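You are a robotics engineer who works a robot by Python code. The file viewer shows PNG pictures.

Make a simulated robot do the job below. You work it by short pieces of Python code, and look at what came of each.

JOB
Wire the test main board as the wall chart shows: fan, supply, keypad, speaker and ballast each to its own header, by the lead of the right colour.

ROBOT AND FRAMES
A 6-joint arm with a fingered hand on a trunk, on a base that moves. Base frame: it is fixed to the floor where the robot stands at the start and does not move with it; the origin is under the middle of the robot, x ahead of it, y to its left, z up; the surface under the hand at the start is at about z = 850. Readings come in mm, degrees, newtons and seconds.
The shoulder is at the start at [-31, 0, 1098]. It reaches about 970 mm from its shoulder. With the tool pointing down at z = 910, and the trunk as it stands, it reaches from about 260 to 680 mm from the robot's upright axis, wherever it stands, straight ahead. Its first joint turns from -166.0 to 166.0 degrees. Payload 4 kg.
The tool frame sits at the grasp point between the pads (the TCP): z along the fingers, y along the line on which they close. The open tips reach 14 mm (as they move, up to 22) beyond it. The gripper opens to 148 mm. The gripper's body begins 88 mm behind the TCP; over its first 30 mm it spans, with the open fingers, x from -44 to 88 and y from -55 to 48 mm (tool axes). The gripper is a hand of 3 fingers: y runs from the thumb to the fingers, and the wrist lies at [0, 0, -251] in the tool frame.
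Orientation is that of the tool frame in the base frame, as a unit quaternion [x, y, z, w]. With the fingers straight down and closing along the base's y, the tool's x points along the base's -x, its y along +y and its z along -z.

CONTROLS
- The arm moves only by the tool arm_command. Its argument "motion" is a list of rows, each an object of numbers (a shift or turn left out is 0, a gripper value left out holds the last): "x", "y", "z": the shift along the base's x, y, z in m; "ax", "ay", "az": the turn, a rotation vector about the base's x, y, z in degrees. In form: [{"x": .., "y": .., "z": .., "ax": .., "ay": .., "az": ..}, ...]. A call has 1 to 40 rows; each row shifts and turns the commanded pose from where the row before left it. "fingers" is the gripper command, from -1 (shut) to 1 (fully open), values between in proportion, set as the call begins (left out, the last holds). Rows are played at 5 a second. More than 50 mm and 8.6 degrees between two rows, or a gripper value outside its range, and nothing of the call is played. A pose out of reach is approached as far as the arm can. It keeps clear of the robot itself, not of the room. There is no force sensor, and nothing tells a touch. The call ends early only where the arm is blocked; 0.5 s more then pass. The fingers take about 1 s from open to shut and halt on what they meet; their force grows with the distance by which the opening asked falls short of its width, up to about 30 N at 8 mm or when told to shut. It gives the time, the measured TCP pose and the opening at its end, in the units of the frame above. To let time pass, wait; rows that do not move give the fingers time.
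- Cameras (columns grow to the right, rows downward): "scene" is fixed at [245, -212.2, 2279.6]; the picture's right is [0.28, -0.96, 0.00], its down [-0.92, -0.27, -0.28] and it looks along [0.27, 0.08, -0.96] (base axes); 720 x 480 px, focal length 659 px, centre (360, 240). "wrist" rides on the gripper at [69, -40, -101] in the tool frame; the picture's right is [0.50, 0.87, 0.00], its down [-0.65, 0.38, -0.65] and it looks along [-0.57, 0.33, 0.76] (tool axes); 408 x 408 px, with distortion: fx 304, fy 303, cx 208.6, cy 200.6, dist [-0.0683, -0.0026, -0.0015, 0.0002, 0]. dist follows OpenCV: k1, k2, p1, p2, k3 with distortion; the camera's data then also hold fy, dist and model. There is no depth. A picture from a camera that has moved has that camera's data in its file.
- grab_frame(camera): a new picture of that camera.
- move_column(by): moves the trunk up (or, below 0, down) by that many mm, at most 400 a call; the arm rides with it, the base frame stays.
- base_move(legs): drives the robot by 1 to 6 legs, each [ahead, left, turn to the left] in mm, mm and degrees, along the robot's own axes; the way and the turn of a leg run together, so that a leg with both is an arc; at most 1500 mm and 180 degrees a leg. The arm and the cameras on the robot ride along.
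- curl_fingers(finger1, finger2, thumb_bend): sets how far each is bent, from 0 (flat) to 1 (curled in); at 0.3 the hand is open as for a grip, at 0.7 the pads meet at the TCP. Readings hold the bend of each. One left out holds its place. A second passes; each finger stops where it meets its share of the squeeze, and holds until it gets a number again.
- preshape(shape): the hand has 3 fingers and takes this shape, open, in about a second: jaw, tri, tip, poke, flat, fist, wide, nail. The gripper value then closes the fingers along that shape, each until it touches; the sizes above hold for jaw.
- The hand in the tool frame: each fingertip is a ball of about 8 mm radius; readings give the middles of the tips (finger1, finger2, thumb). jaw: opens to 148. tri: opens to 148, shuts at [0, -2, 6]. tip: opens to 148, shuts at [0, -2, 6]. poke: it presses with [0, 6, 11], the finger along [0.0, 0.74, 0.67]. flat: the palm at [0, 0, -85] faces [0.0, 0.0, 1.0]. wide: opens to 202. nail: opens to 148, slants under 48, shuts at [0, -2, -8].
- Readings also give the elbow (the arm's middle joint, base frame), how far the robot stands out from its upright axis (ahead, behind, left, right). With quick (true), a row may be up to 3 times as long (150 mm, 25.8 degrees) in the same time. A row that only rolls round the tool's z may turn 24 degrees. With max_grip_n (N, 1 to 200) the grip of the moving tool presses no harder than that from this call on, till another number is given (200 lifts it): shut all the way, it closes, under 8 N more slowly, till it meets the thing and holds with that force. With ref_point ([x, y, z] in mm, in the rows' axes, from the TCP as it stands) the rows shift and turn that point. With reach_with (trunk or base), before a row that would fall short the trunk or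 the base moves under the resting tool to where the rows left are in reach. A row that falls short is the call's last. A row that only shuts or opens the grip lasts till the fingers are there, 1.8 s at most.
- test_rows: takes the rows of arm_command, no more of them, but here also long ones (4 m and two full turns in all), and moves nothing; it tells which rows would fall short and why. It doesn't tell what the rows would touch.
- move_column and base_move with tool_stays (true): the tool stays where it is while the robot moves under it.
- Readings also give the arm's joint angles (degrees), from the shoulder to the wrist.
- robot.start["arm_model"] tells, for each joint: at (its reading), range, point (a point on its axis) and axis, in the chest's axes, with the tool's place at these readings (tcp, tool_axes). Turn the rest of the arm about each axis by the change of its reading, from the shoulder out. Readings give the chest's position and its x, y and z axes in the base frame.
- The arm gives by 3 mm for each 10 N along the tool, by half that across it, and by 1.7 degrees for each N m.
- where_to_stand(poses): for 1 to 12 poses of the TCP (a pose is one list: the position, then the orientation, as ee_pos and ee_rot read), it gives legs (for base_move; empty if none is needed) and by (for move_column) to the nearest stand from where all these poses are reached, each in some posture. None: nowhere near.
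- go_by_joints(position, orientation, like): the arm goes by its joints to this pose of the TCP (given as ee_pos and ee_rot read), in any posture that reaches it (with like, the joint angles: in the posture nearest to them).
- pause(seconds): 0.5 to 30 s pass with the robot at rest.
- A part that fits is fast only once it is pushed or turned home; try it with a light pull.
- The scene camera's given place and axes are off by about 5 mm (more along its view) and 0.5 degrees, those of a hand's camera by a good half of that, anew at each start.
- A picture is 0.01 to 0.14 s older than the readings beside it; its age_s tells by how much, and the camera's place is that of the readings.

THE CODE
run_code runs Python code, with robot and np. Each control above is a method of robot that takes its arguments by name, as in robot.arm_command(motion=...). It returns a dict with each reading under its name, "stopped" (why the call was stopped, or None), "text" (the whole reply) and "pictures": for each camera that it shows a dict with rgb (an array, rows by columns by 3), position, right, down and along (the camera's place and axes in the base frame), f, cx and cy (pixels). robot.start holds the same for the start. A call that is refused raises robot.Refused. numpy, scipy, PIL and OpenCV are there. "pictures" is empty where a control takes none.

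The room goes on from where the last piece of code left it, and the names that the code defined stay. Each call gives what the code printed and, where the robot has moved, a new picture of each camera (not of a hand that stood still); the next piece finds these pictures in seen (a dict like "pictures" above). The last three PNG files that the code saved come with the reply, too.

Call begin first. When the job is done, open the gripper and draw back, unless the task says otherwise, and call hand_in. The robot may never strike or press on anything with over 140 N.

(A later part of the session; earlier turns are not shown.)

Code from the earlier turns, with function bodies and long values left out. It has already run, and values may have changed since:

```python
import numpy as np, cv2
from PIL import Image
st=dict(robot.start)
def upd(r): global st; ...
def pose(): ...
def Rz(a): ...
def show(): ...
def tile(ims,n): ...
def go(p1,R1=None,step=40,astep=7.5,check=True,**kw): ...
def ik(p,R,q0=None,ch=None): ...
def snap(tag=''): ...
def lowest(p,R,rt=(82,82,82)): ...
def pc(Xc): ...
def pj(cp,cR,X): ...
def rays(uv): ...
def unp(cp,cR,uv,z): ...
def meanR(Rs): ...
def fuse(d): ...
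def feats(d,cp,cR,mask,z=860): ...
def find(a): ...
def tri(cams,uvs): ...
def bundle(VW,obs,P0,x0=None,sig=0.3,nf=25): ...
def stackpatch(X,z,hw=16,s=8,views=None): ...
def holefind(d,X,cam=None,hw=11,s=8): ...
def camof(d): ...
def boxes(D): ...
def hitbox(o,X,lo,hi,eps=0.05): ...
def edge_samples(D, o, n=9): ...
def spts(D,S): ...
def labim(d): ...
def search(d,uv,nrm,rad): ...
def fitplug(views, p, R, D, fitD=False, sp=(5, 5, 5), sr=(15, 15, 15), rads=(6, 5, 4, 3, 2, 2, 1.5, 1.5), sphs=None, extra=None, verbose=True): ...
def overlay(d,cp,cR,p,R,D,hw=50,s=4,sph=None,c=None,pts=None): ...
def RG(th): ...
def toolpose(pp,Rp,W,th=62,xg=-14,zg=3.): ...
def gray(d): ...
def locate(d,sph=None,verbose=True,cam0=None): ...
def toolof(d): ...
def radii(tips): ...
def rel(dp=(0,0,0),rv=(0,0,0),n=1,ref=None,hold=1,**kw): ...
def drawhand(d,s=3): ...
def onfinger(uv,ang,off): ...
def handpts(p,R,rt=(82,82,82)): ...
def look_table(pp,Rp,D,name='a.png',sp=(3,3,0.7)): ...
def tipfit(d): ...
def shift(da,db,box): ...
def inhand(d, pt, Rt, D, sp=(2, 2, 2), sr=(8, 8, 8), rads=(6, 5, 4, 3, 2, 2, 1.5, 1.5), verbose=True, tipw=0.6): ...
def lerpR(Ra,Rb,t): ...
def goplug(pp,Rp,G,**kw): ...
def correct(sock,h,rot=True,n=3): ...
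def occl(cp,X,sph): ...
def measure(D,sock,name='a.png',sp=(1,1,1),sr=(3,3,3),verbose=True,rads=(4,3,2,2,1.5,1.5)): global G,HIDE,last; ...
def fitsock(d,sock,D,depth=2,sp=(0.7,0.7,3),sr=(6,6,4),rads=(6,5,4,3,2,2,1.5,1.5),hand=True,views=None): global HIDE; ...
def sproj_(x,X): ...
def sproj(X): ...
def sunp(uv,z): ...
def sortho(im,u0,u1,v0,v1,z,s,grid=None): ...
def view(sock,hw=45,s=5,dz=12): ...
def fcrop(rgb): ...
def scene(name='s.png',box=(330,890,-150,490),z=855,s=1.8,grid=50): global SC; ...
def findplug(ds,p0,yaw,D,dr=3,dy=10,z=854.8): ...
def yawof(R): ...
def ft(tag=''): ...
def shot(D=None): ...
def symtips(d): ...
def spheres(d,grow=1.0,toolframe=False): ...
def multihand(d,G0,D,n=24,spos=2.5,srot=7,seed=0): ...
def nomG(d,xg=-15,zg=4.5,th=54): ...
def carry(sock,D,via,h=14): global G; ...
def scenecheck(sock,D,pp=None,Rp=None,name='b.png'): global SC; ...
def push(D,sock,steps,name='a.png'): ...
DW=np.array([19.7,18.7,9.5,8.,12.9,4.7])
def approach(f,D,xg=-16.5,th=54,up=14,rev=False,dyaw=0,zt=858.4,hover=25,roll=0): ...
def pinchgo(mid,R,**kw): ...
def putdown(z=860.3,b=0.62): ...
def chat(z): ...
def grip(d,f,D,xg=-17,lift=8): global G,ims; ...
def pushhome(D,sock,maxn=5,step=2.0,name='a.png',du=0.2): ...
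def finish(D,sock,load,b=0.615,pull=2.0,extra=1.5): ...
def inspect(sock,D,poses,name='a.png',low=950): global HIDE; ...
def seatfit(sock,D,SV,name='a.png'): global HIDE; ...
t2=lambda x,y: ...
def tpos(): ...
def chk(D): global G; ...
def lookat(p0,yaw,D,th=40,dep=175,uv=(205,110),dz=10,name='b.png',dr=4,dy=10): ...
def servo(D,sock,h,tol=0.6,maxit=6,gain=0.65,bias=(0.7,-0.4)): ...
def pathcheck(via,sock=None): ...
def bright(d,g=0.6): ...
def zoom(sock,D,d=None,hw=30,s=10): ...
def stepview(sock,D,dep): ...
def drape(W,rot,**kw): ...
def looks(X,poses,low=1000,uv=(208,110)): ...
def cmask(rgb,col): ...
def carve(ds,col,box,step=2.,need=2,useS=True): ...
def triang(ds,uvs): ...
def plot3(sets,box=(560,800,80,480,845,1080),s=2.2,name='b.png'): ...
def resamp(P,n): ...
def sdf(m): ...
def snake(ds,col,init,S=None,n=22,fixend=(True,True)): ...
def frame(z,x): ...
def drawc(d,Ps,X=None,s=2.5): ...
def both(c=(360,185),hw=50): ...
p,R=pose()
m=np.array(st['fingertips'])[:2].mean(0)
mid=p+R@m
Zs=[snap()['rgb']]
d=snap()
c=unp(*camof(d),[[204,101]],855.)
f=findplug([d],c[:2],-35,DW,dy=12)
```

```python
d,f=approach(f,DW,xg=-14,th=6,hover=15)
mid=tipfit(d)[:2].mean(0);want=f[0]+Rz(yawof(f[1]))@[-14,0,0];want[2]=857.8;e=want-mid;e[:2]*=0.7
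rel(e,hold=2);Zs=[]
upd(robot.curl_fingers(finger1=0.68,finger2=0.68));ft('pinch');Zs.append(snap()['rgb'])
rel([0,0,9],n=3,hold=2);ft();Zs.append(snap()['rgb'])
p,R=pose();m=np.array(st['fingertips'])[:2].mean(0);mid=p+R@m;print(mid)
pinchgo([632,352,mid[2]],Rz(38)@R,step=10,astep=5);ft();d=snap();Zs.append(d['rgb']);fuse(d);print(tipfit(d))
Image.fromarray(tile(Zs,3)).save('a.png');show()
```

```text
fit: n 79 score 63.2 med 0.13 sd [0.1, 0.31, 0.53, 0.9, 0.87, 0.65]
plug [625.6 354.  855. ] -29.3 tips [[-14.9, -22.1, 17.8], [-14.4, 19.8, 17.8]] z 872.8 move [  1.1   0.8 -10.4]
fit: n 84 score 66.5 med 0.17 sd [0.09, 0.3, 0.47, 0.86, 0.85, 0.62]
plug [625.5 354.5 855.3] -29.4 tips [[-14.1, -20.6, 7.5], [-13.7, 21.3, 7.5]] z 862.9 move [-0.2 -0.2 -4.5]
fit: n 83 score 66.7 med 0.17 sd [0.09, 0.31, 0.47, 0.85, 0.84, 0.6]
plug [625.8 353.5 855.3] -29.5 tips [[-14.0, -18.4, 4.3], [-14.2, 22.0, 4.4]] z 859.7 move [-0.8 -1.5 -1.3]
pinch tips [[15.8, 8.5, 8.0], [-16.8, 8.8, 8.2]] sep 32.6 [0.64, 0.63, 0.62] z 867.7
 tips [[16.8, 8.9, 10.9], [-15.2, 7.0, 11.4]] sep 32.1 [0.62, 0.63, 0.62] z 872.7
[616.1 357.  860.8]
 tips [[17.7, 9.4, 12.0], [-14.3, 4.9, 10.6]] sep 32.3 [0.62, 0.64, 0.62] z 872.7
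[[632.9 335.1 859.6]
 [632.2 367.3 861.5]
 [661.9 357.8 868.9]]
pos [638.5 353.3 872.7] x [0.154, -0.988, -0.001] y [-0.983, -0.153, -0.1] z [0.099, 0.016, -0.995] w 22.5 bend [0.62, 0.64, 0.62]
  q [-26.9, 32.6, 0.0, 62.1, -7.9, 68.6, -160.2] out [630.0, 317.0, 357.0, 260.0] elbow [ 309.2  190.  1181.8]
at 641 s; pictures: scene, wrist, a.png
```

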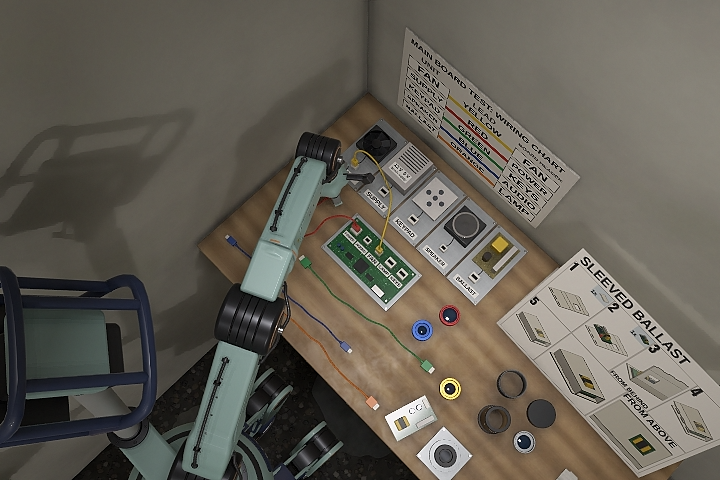

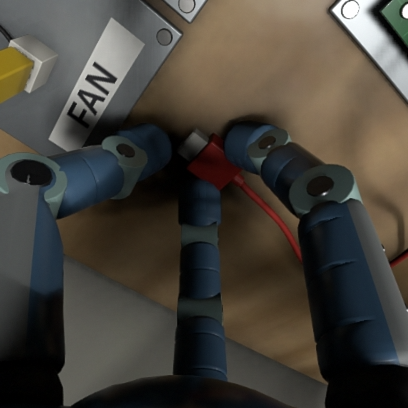

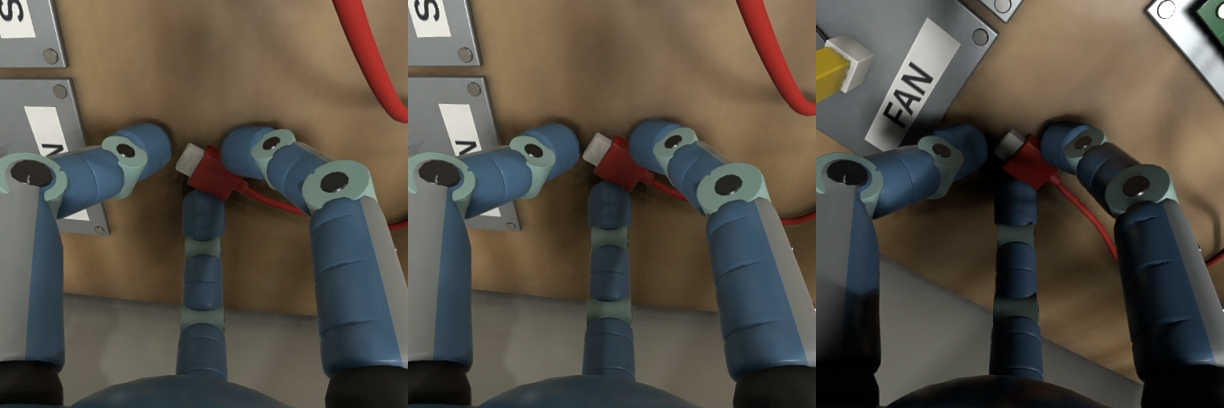

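```python
upd(robot.curl_fingers(finger1=0.6,finger2=0.6));ft('open')
rel([0,0,25],n=4);rel([-10,0,35],n=4);d=snap();fuse(d)
f=findplug([d],[645,352],-5,DW,dy=12,dr=4);FR=f
Image.fromarray(overlay(d,*camof(d),f[0],f[1],DW,50,6)).save('a.png')
for dy in (0,5):
    pt,Rt=toolpose(f[0],Rz(yawof(f[1])+dy),DW[1],54,-17);q,e=ik(pt,Rt,[-45,0,0,110,-60,40,-100]);print(dy,q.round(),round(e,1),np.round(lowest(pt,Rt,(24,24,24))))
```

```text
open tips [[18.9, 10.4, 9.1], [-22.8, 11.2, 9.1]] sep 41.7 [0.62, 0.6, 0.62] z 870.8
found [642.4 348.7 854.7] [-24.7   0.7   0.7] score 73
0 [-43.  27.   0.  95. -80.  57. -60.] 0.0 [848. 505. 653.]
5 [-42.  25.   0.  99. -84.  53. -60.] 0.0 [848. 488. 653.]
at 645 s; pictures: scene, wrist, a.png
```

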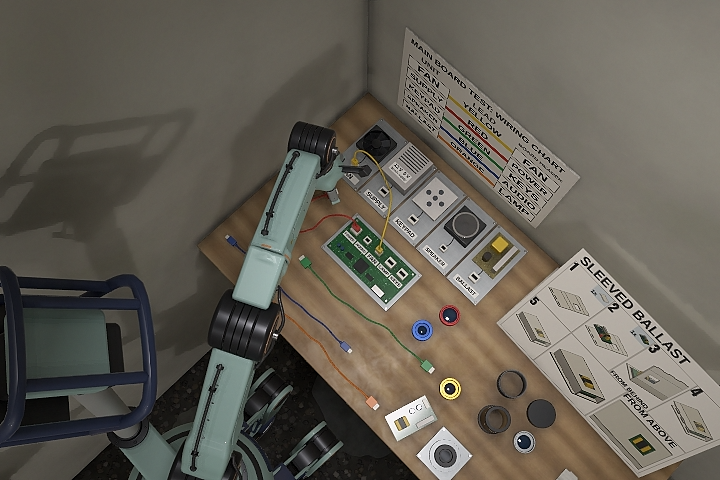

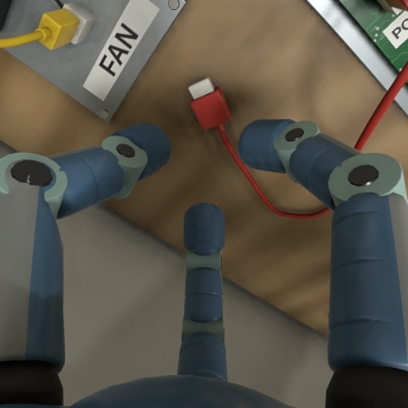

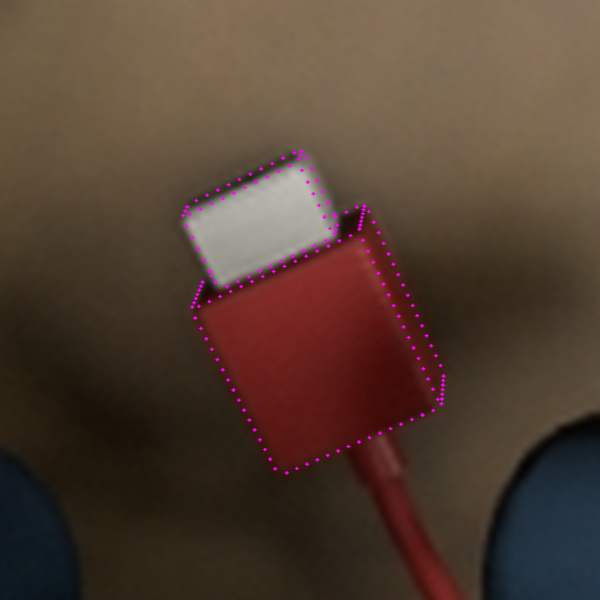

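```python
Rk=pose()[1];rel([0,0,90],n=4);go([520,170,1050],Rk)
scene('b.png',box=(420,790,130,490),s=2.6)
```

```text
Traceback (most recent call last):
  File "code138", line 1, in <module>
    Rk=pose()[1];rel([0,0,90],n=4);go([520,170,1050],Rk)
                                   ~~^^^^^^^^^^^^^^^^^^^
  File "code10", line 9, in go
    if 'every row is in reach' not in t: raise RuntimeError(t)
                                         ^^^^^^^^^^^^^^^^^^^^^
RuntimeError: would fall short: row 6 (row 6: joint 6 at its end (1 is at the shoulder); short by 25.0 mm and 1.0 degrees; no clear posture reaches the last pose from here; it does with the base 100.0 mm ahead and 0.0 to the left; it does with the tool turned by [-14.0, -6.0, -1.0] degrees about the base axes; with reach_with the robot looks for a place from which the rows are in reach)
fingertips at the last pose, as now bent (base frame): [[518.0, -120.0, 1044.0], [533.0, -77.0, 1044.0], [560.0, -111.0, 1048.0]]
at 646 s; pictures: scene, wrist
```

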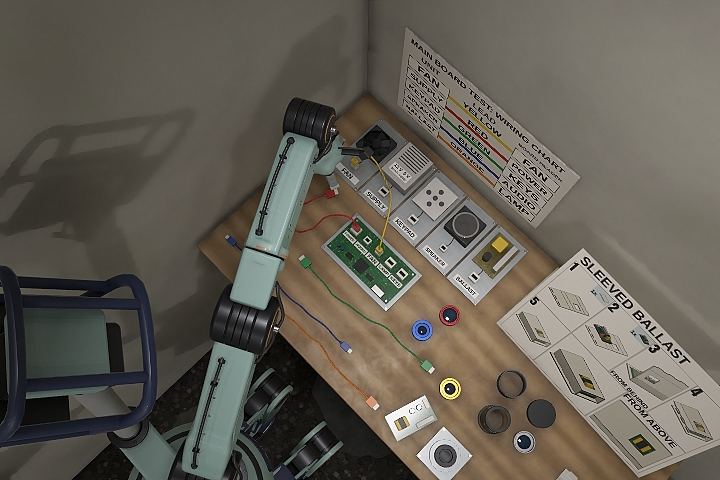

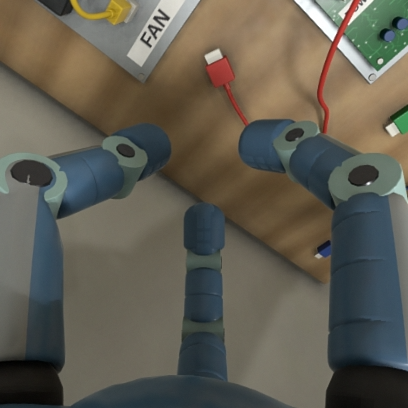

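```python
go([520,170,1050],Rz(-80)@Rk)
scene('b.png',box=(420,790,130,490),s=2.6)
```

```text
at 649 s; pictures: scene, wrist, b.png
```

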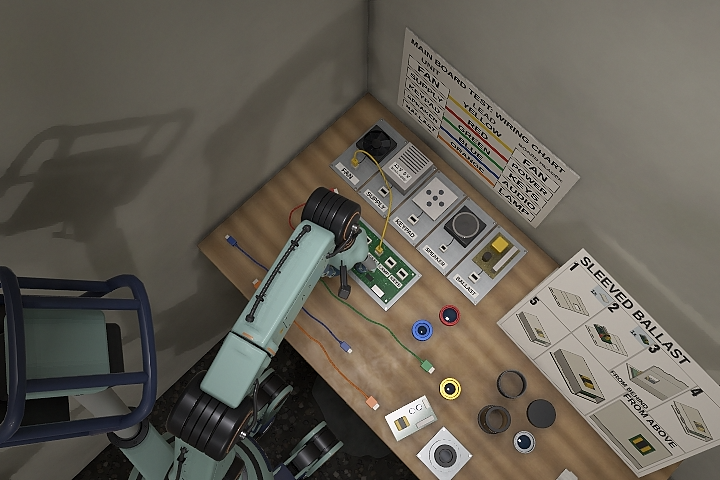

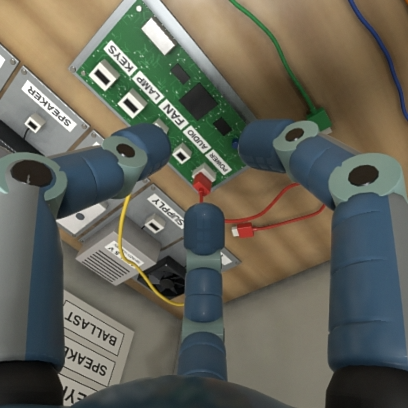

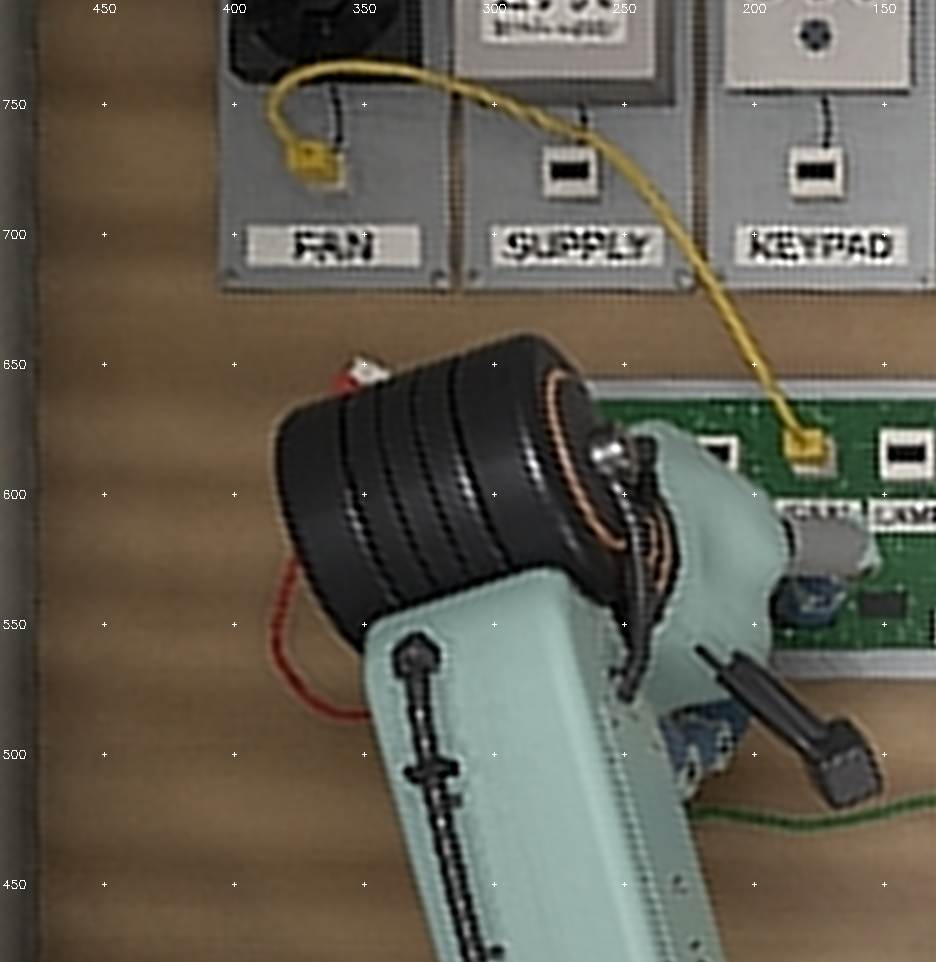

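```python
R=Rz(yawof(FR[1]))@RG(8)
go([610,340,1010],R)
d,f=approach(FR,DW,xg=-14,th=8,hover=20)
mid=tipfit(d)[:2].mean(0);want=f[0]+Rz(yawof(f[1]))@[-14,0,0];want[2]=857.8;e=want-mid;e[:2]*=0.7
rel(e,hold=2);Zs=[]
upd(robot.curl_fingers(finger1=0.68,finger2=0.68));ft('pinch');Zs.append(snap()['rgb'])
rel([0,0,9],n=3,hold=2);ft();Zs.append(snap()['rgb'])
p,R=pose();m=np.array(st['fingertips'])[:2].mean(0);mid=p+R@m;print(mid)
pinchgo([636,387,mid[2]],Rz(35)@R,step=8,astep=5);ft();d=snap();Zs.append(d['rgb']);fuse(d);print(tipfit(d))
upd(robot.curl_fingers(finger1=0.6,finger2=0.6));ft('open')
rel([0,0,25],n=4);rel([-10,0,35],n=4);d=snap();fuse(d)
f=findplug([d],[648,387],0,DW,dy=12,dr=4);FR=f
Zs.append(cv2.resize(overlay(d,*camof(d),f[0],f[1],DW,50,6),(408,408)))
Image.fromarray(tile(Zs,4)).save('a.png')
pt,Rt=toolpose(f[0],Rz(yawof(f[1])),DW[1],54,-17);q,e=ik(pt,Rt,[-45,0,0,110,-60,40,-100]);print(q.round(),round(e,1),np.round(lowest(pt,Rt,(24,24,24))))
```

```text
fit: n 80 score 65.3 med 0.16 sd [0.09, 0.3, 0.52, 0.9, 0.86, 0.64]
plug [641.1 348.9 854.6] -25.3 tips [[-14.6, -21.6, 17.6], [-14.4, 20.8, 17.0]] z 872.0 move [ 0.6  0.2 -9.6]
fit: n 85 score 68.8 med 0.14 sd [0.09, 0.3, 0.47, 0.86, 0.83, 0.6]
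plug [642.2 349.3 854.7] -25.3 tips [[-14.6, -21.5, 8.3], [-14.4, 20.9, 7.7]] z 862.7 move [ 0.6  0.1 -4.3]
fit: n 88 score 71.6 med 0.16 sd [0.08, 0.29, 0.44, 0.86, 0.83, 0.59]
plug [642.3 348.2 854.7] -25.3 tips [[-14.8, -21.6, 4.9], [-14.6, 20.8, 4.3]] z 859.3 move [ 0.8  0.1 -0.9]
pinch tips [[16.4, 6.9, 8.9], [-12.3, 6.2, 9.1]] sep 28.7 [0.63, 0.65, 0.62] z 870.0
 tips [[16.8, 6.1, 9.4], [-13.6, 6.6, 10.9]] sep 30.4 [0.63, 0.64, 0.62] z 874.2
[635.1 350.3 863.2]
 tips [[16.6, 6.0, 10.1], [-13.1, 6.3, 10.8]] sep 29.7 [0.63, 0.64, 0.62] z 873.2
[[639.  371.5 862.7]
 [633.4 400.7 862. ]
 [664.2 393.4 871. ]]
open tips [[23.1, 12.8, 7.4], [-22.9, 12.8, 7.1]] sep 46.0 [0.6, 0.6, 0.62] z 873.2
found [644.  386.  854.4] [-6.3  0.6  1.2] score 64
[-42.  23.   0. 103. -93.  43. -61.] 0.0 [847. 475. 655.]
at 664 s; pictures: scene, wrist, a.png
```

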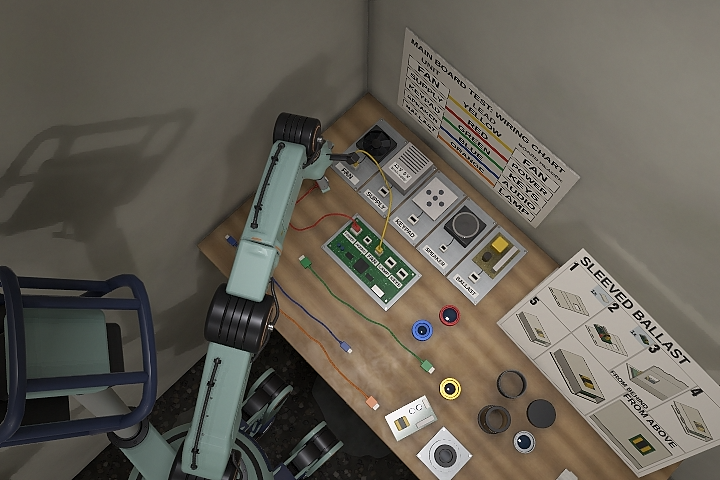

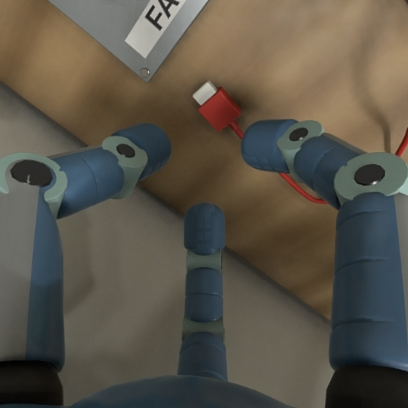

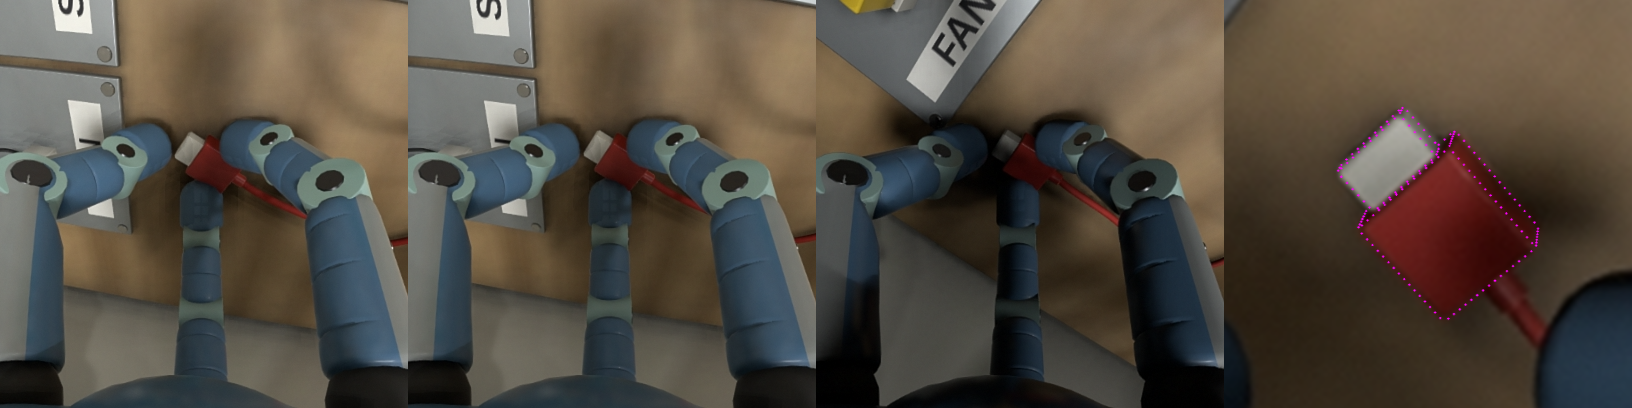

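```python
pt,Rt=toolpose(f[0],Rz(yawof(f[1])+4),DW[1],54,-17)
go(pt+[0,-15,75],Rt,astep=5);show()
d,f=approach(f,DW,xg=-16,th=54,dyaw=1.5);show()
```

```text
pos [627.7 372.2 944. ] x [-0.039, -0.999, -0.005] y [-0.589, 0.027, -0.807] z [0.807, -0.028, -0.59] w 29.2 bend [0.6, 0.6, 0.62]
  q [-40.6, 13.3, 0.0, 103.4, -85.4, 38.4, -75.1] out [587.0, 317.0, 357.0, 260.0] elbow [ 212.1  166.3 1263.4]
fit: n 76 score 63.9 med 0.16 sd [0.36, 0.34, 0.52, 0.87, 0.63, 0.71]
plug [645.2 386.9 854.5] -6.6 tips [[-16.5, -21.9, 16.2], [-16.6, 19.1, 16.3]] z 870.7 move [ 0.8  1.3 -8.3]
fit: n 81 score 68.1 med 0.13 sd [0.37, 0.31, 0.48, 0.85, 0.6, 0.73]
plug [645.4 387.5 854.1] -6.6 tips [[-17.0, -20.3, 9.5], [-17.1, 20.6, 9.5]] z 863.5 move [ 1.1 -0.2 -5.1]
fit: n 91 score 73.3 med 0.2 sd [0.36, 0.3, 0.45, 0.67, 0.59, 0.6]
plug [645.3 386.8 853.9] -6.8 tips [[-15.6, -21.0, 5.1], [-17.9, 21.1, 4.6]] z 858.6 move [ 0.8 -0.1 -0.2]
pos [630.  388.8 871.1] x [-0.085, -0.996, 0.004] y [-0.585, 0.047, -0.809] z [0.806, -0.072, -0.587] w 32.6 bend [0.62, 0.62, 0.61]
  q [-41.7, 22.4, 0.0, 102.9, -93.8, 41.6, -61.5] out [589.0, 317.0, 380.0, 260.0] elbow [ 241.   204.9 1234.8]
at 672 s; pictures: scene, wrist, a.png
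```

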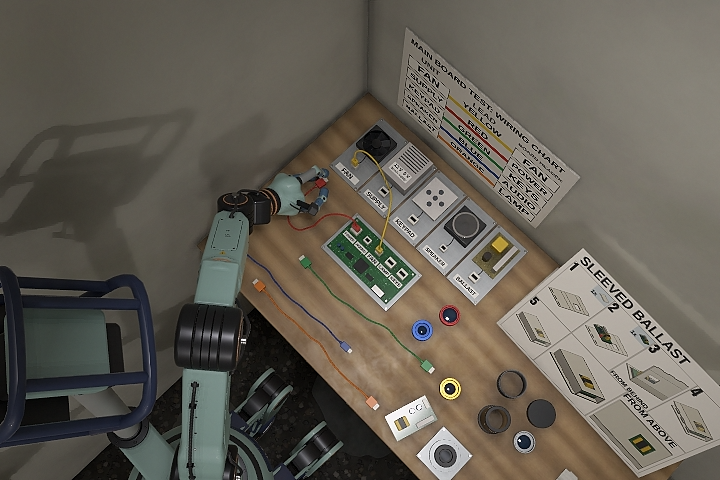

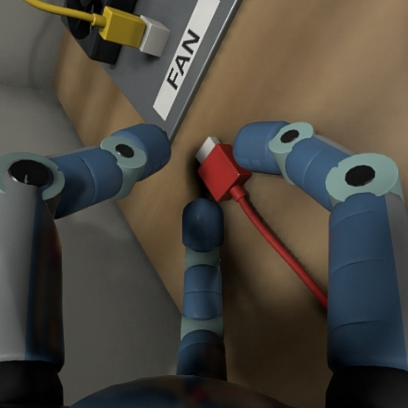

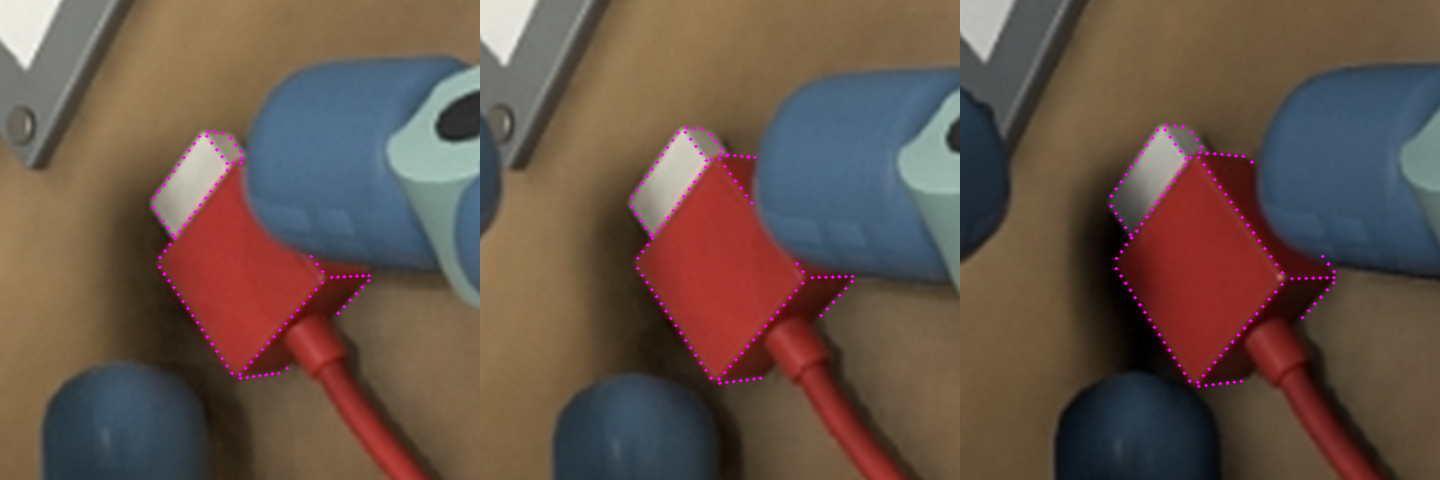

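```python
g=grip(d,f,DW,xg=-16.5)
```

```text
down tips [[20.0, 10.7, 6.2], [-20.9, 11.3, 6.0]] sep 40.9 [0.62, 0.62, 0.61] z 871.7
touch tips [[16.2, 12.0, 4.5], [-17.6, 11.9, 2.7]] sep 33.8 [0.64, 0.64, 0.61] z 871.9
down tips [[16.2, 14.1, 3.3], [-18.2, 14.4, 2.6]] sep 34.4 [0.64, 0.63, 0.61] z 872.1
squeeze tips [[13.9, 0.6, 10.4], [-15.9, 6.5, 11.4]] sep 30.4 [0.66, 0.63, 0.61] z 869.4
up tips [[-2.7, -1.2, 4.1], [2.0, 15.7, 7.5]] sep 17.9 [0.74, 0.7, 0.61] z 875.8
again tips [[7.2, 2.8, 4.8], [-7.0, 2.9, 5.7]] sep 14.2 [0.71, 0.7, 0.61] z 876.1
fit: n 17 score 14.4 med 0.08 sd [1.03, 0.38, 2.36, 4.61, 4.41, 2.76]
in hand: tips [[-20.8, -6.9, 2.3], [-22.7, 7.0, 4.7], [-8.2, -2.0, 26.9]] theta 61.7 x_t [0.182, -0.962, -0.203]
at 679 s; pictures: scene, wrist, a.png
```

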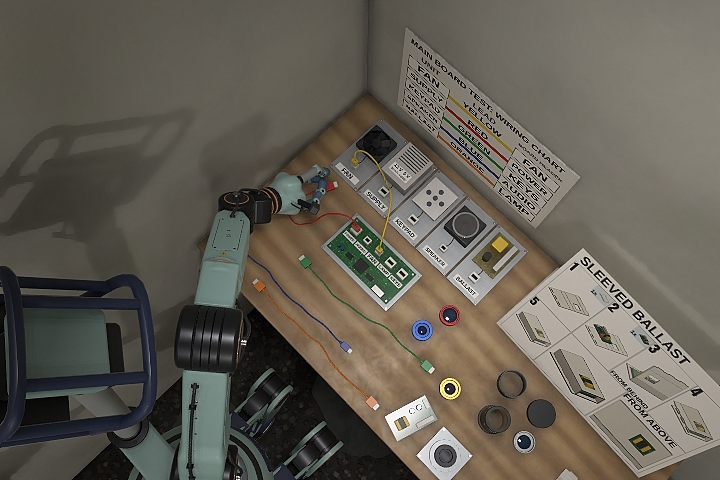

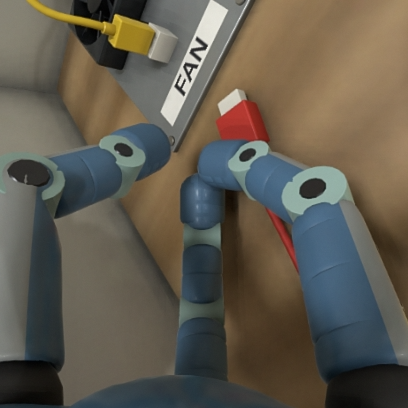

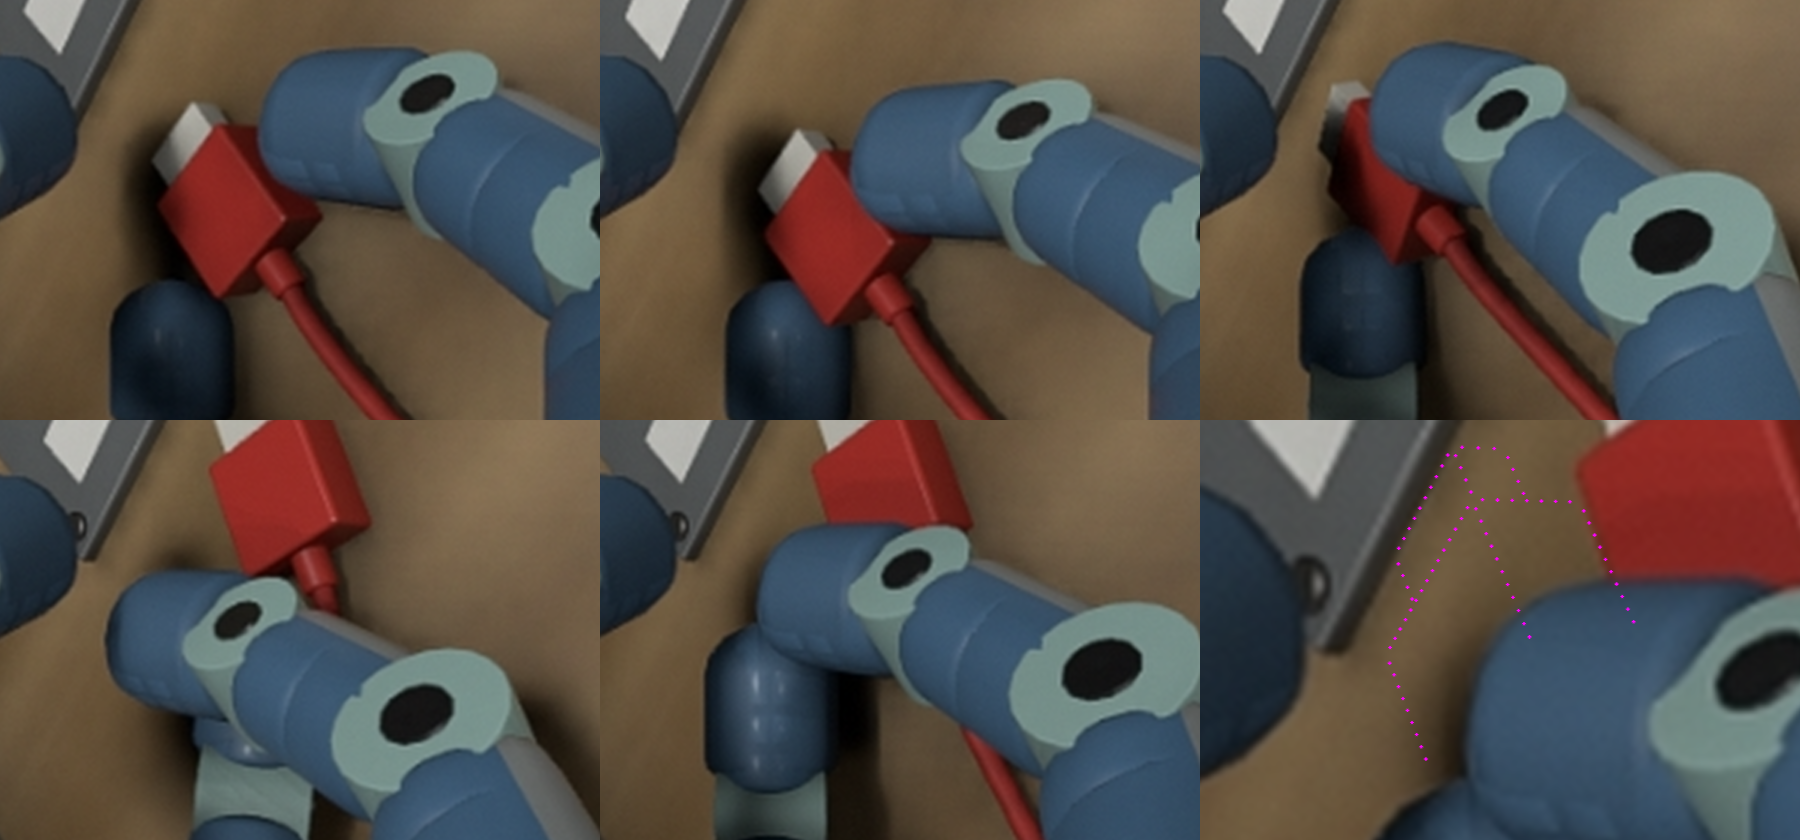

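```python
upd(robot.curl_fingers(finger1=0.6,finger2=0.6));ft('open')
rel([0,0,30],n=4);d=snap();fuse(d)
m=cmask(d['rgb'],'r');m=cv2.erode(m.astype(np.uint8),np.ones((9,9)));yy,xx=np.nonzero(m);c=unp(*camof(d),[[xx.mean(),yy.mean()]],857.);print(c)
f=findplug([d],c[:2]+[9,-2],-15,DW,dy=12,dr=4);FR=f
Image.fromarray(overlay(d,*camof(d),f[0],f[1],DW,60,6)).save('a.png')
pt,Rt=toolpose(f[0],Rz(yawof(f[1])),DW[1],54,-17);q,e=ik(pt,Rt,[-45,0,0,110,-60,40,-100]);print(q.round(),round(e,1),np.round(lowest(pt,Rt,(24,24,24))))
```

```text
open tips [[23.4, 13.3, 5.8], [-23.4, 13.2, 5.5]] sep 46.8 [0.6, 0.6, 0.61] z 876.1
[650.6 357.6 857. ]
found [657.2 360.  854.8] [-26.9  -0.6   0.9] score 52
[-43.  30.   0.  89. -77.  59. -63.] 0.0 [848. 524. 668.]
at 681 s; pictures: scene, wrist, a.png
```

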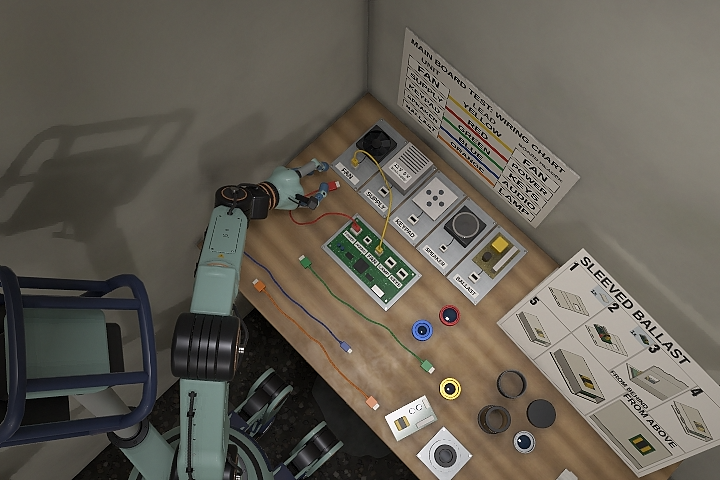

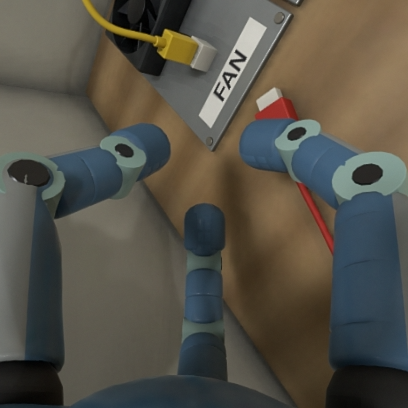

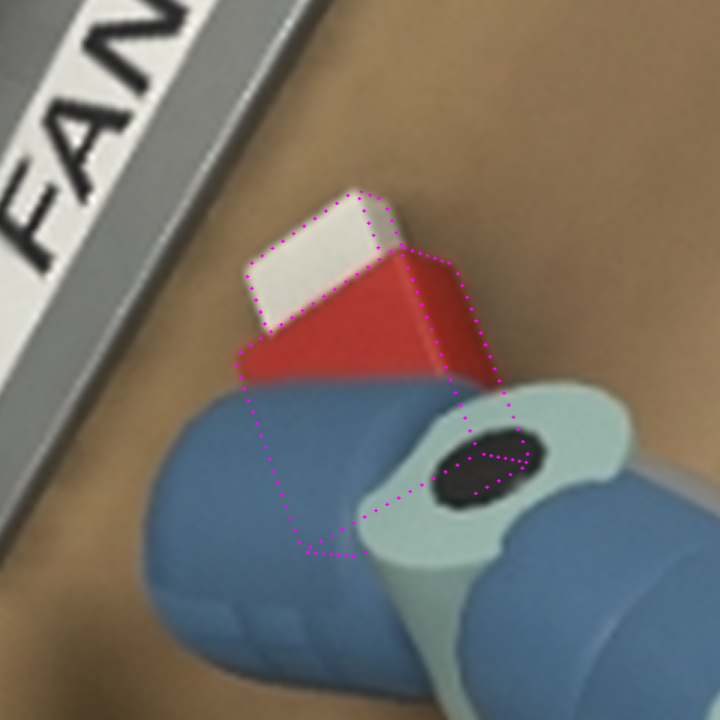

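```python
R=Rz(-5)@RG(50)
pinchgo([646,364,890],R,step=15);pinchgo([646,364,861],R,step=8);Zs=[]
d=snap();fuse(d);print(tipfit(d));Zs.append(d['rgb'])
rel([0,0,859.8-tipfit(d)[:2,2].mean()],hold=1)
rel([-3,18,0],n=5);Zs.append(snap()['rgb'])
rel([0,15,0],n=5);Zs.append(snap()['rgb'])
rel([0,-6,0],n=2);rel([0,0,12],n=3);d=snap();fuse(d);Zs.append(d['rgb'])
Image.fromarray(tile(Zs,4)).save('a.png')
f=findplug([d],[656,390],-3,DW,dy=10,dr=4);FR=f
pt,Rt=toolpose(f[0],Rz(yawof(f[1])),DW[1],54,-17);q,e=ik(pt,Rt,[-45,0,0,110,-60,40,-100]);print(q.round(),round(e,1),np.round(lowest(pt,Rt,(24,24,24))))
```

```text
[[644.8 341.6 860.7]
 [648.6 388.2 860.9]
 [670.7 363.  889.5]]
found [663.  387.4 854.8] [-17.1  -0.5   0.6] score 67
[-44.  29.   0.  91. -82.  52. -65.] 0.0 [848. 517. 674.]
at 688 s; pictures: scene, wrist, a.png
```

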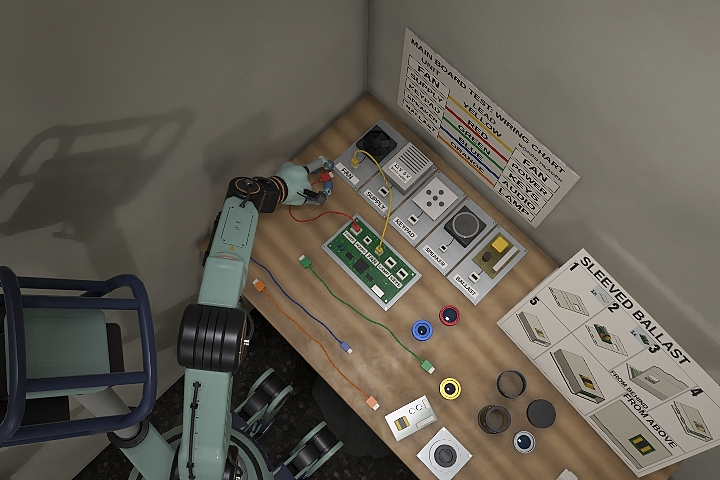

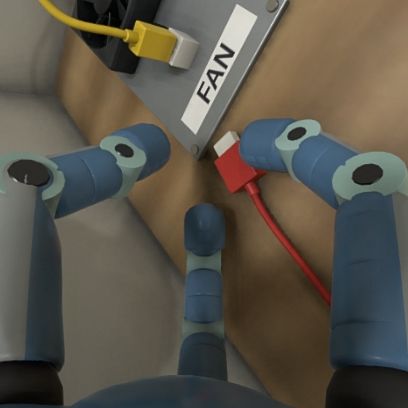

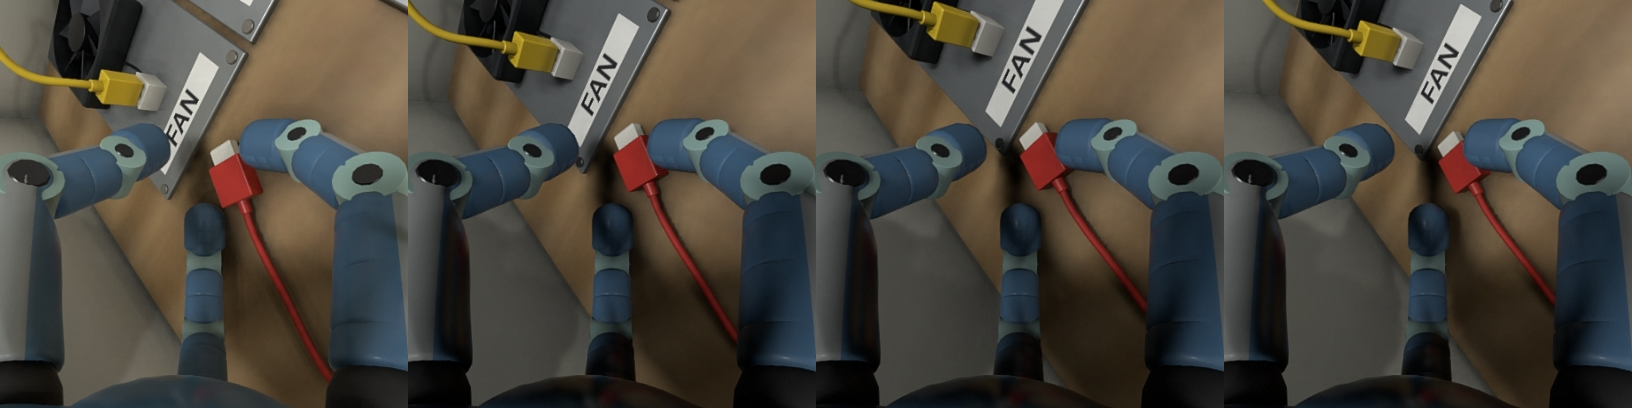

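```python
m=cmask(d['rgb'],'r');pts=[]
for y in range(200,300,12):
    xx=np.nonzero(m[y,230:340])[0]
    if len(xx): pts.append(unp(*camof(d),[[xx.mean()+230,y]],852.5))
pts=np.array(pts);print(pts.round(1).tolist())
uc=612;vc=np.interp(uc,pts[::-1,0],pts[::-1,1]);print(vc)
R=Rz(4)@RG(42)
def tipgo(k,X,R,**kw): return go(np.array(X,float)-R@np.array(st['fingertips'][k]),R,**kw)
tipgo(1,[uc,vc+16,875],R,step=12);tipgo(1,[uc,vc+16,860],R,step=6)
d=snap();fuse(d);print(tipfit(d));rel([0,0,858.2-tipfit(d)[1,2]]);Zs=[snap()['rgb']]
rel([0,-16,0],n=5);Zs.append(snap()['rgb'])
rel([0,-16,0],n=5);Zs.append(snap()['rgb'])
rel([0,4,4],n=2);rel([15,5,25],n=4);d=snap();fuse(d);Zs.append(d['rgb'])
Image.fromarray(tile(Zs,4)).save('a.png')
```

```text
[[636.0, 397.5, 852.5], [629.5, 399.6, 852.5], [622.4, 401.0, 852.5], [615.2, 401.9, 852.5], [608.1, 402.9, 852.5], [601.0, 403.4, 852.5], [594.3, 404.2, 852.5], [587.6, 404.9, 852.5], [581.4, 405.9, 852.5]]
402.3604754373191
[[617.8 372.5 858.7]
 [614.2 419.2 858.9]
 [643.6 398.1 884. ]]
at 697 s; pictures: scene, wrist, a.png
```

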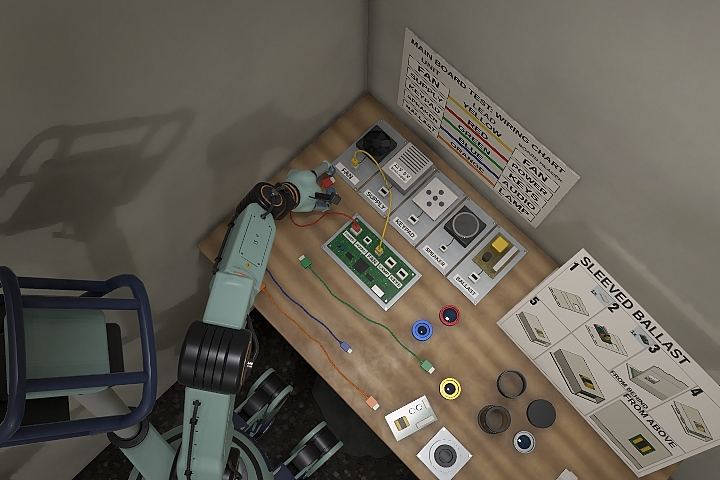

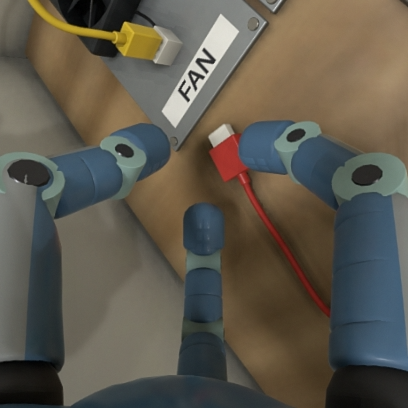

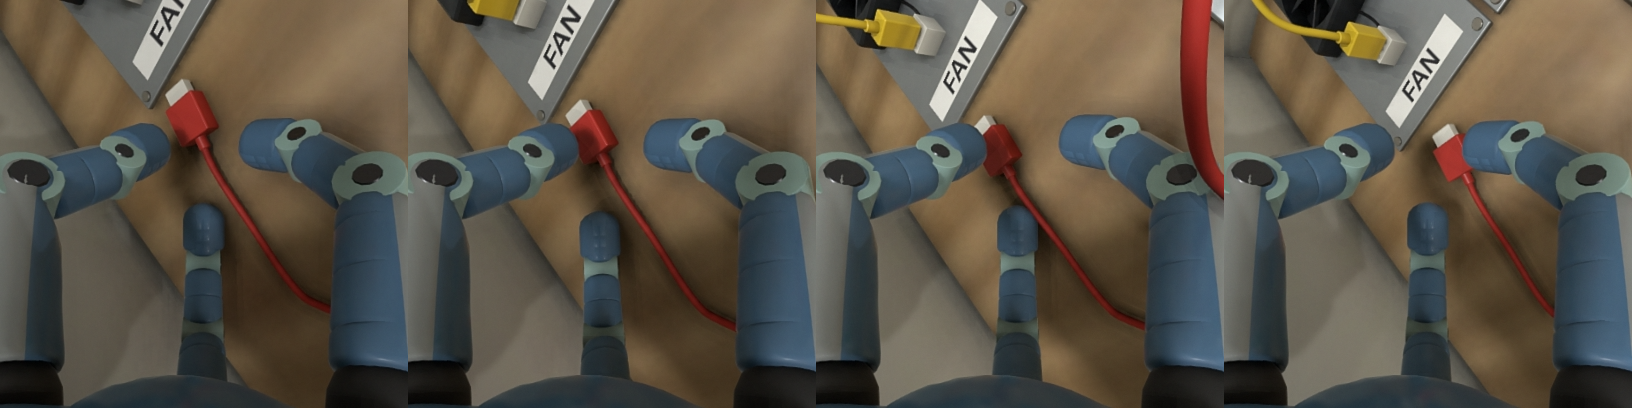

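```python
c=unp(*camof(d),[[222,143]],857.);print(c)
f=findplug([d],c[:2],-10,DW,dy=10,dr=4);FR=f
Image.fromarray(overlay(d,*camof(d),f[0],f[1],DW,60,6)).save('a.png')
pt,Rt=toolpose(f[0],Rz(yawof(f[1])),DW[1],54,-17);q,e=ik(pt,Rt,[-45,0,0,110,-60,40,-100]);print(q.round(),round(e,1),np.round(lowest(pt,Rt,(24,24,24))))
```

```text
[656.6 375.6 857. ]
found [656.9 375.2 854.7] [-15.3  -1.1   0.3] score 60
[-43.  26.   0.  96. -85.  50. -63.] 0.0 [848. 498. 668.]
at 697 s; pictures: a.png
```

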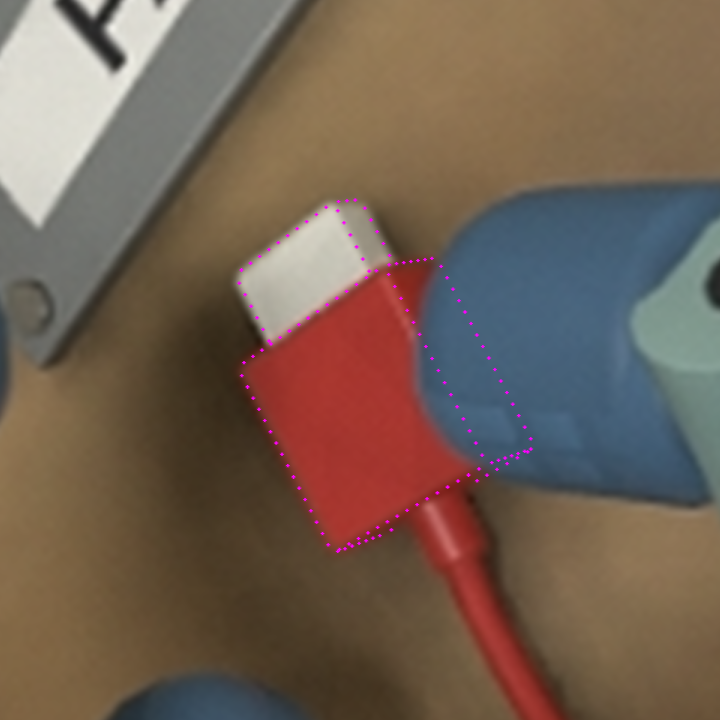

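```python
R=Rz(4)@RG(38)
tipgo(1,[578,420,880],R,step=15);d=snap();fuse(d)
m=cmask(d['rgb'],'r');yy,xx=np.nonzero(m);X=unp(*camof(d),np.c_[xx,yy],852.5);k=(abs(X[:,0]-578)<3)&(X[:,1]>370);vc=X[k,1].mean();print(vc)
tipgo(1,[578,vc+15,860.3],R,step=6)
d=snap();fuse(d);print(tipfit(d));rel([0,0,858.6-tipfit(d)[1,2]]);Zs=[snap()['rgb']]
rel([0,-22,0],n=5);Zs.append(snap()['rgb'])
rel([0,-22,0],n=5);Zs.append(snap()['rgb'])
rel([0,4,4],n=2);rel([30,15,35],n=4);d=snap();fuse(d);Zs.append(d['rgb'])
Image.fromarray(tile(Zs,4)).save('a.png')
m=cmask(d['rgb'],'r');m=cv2.erode(m.astype(np.uint8),np.ones((13,13)));m[:,330:]=0;yy,xx=np.nonzero(m);c=unp(*camof(d),[[xx.mean(),yy.mean()]],857.);print(c)
f=findplug([d],c[:2]+[9,0],-5,DW,dy=10,dr=4);FR=f
pt,Rt=toolpose(f[0],Rz(yawof(f[1])),DW[1],54,-17);q,e=ik(pt,Rt,[-45,0,0,110,-60,40,-100]);print(q.round(),round(e,1),np.round(lowest(pt,Rt,(24,24,24))))
```

```text
392.6574303169056
[[580.9 362.7 861.9]
 [577.9 407.6 860.9]
 [608.1 387.  884.8]]
[651.8 347.6 857. ]
found [650.5 350.5 854.8] [-4.  -0.3 -0.1] score 16
[-38.  19.   0. 108. -99.  38. -58.] 0.0 [848. 431. 661.]
at 705 s; pictures: scene, wrist, a.png
```

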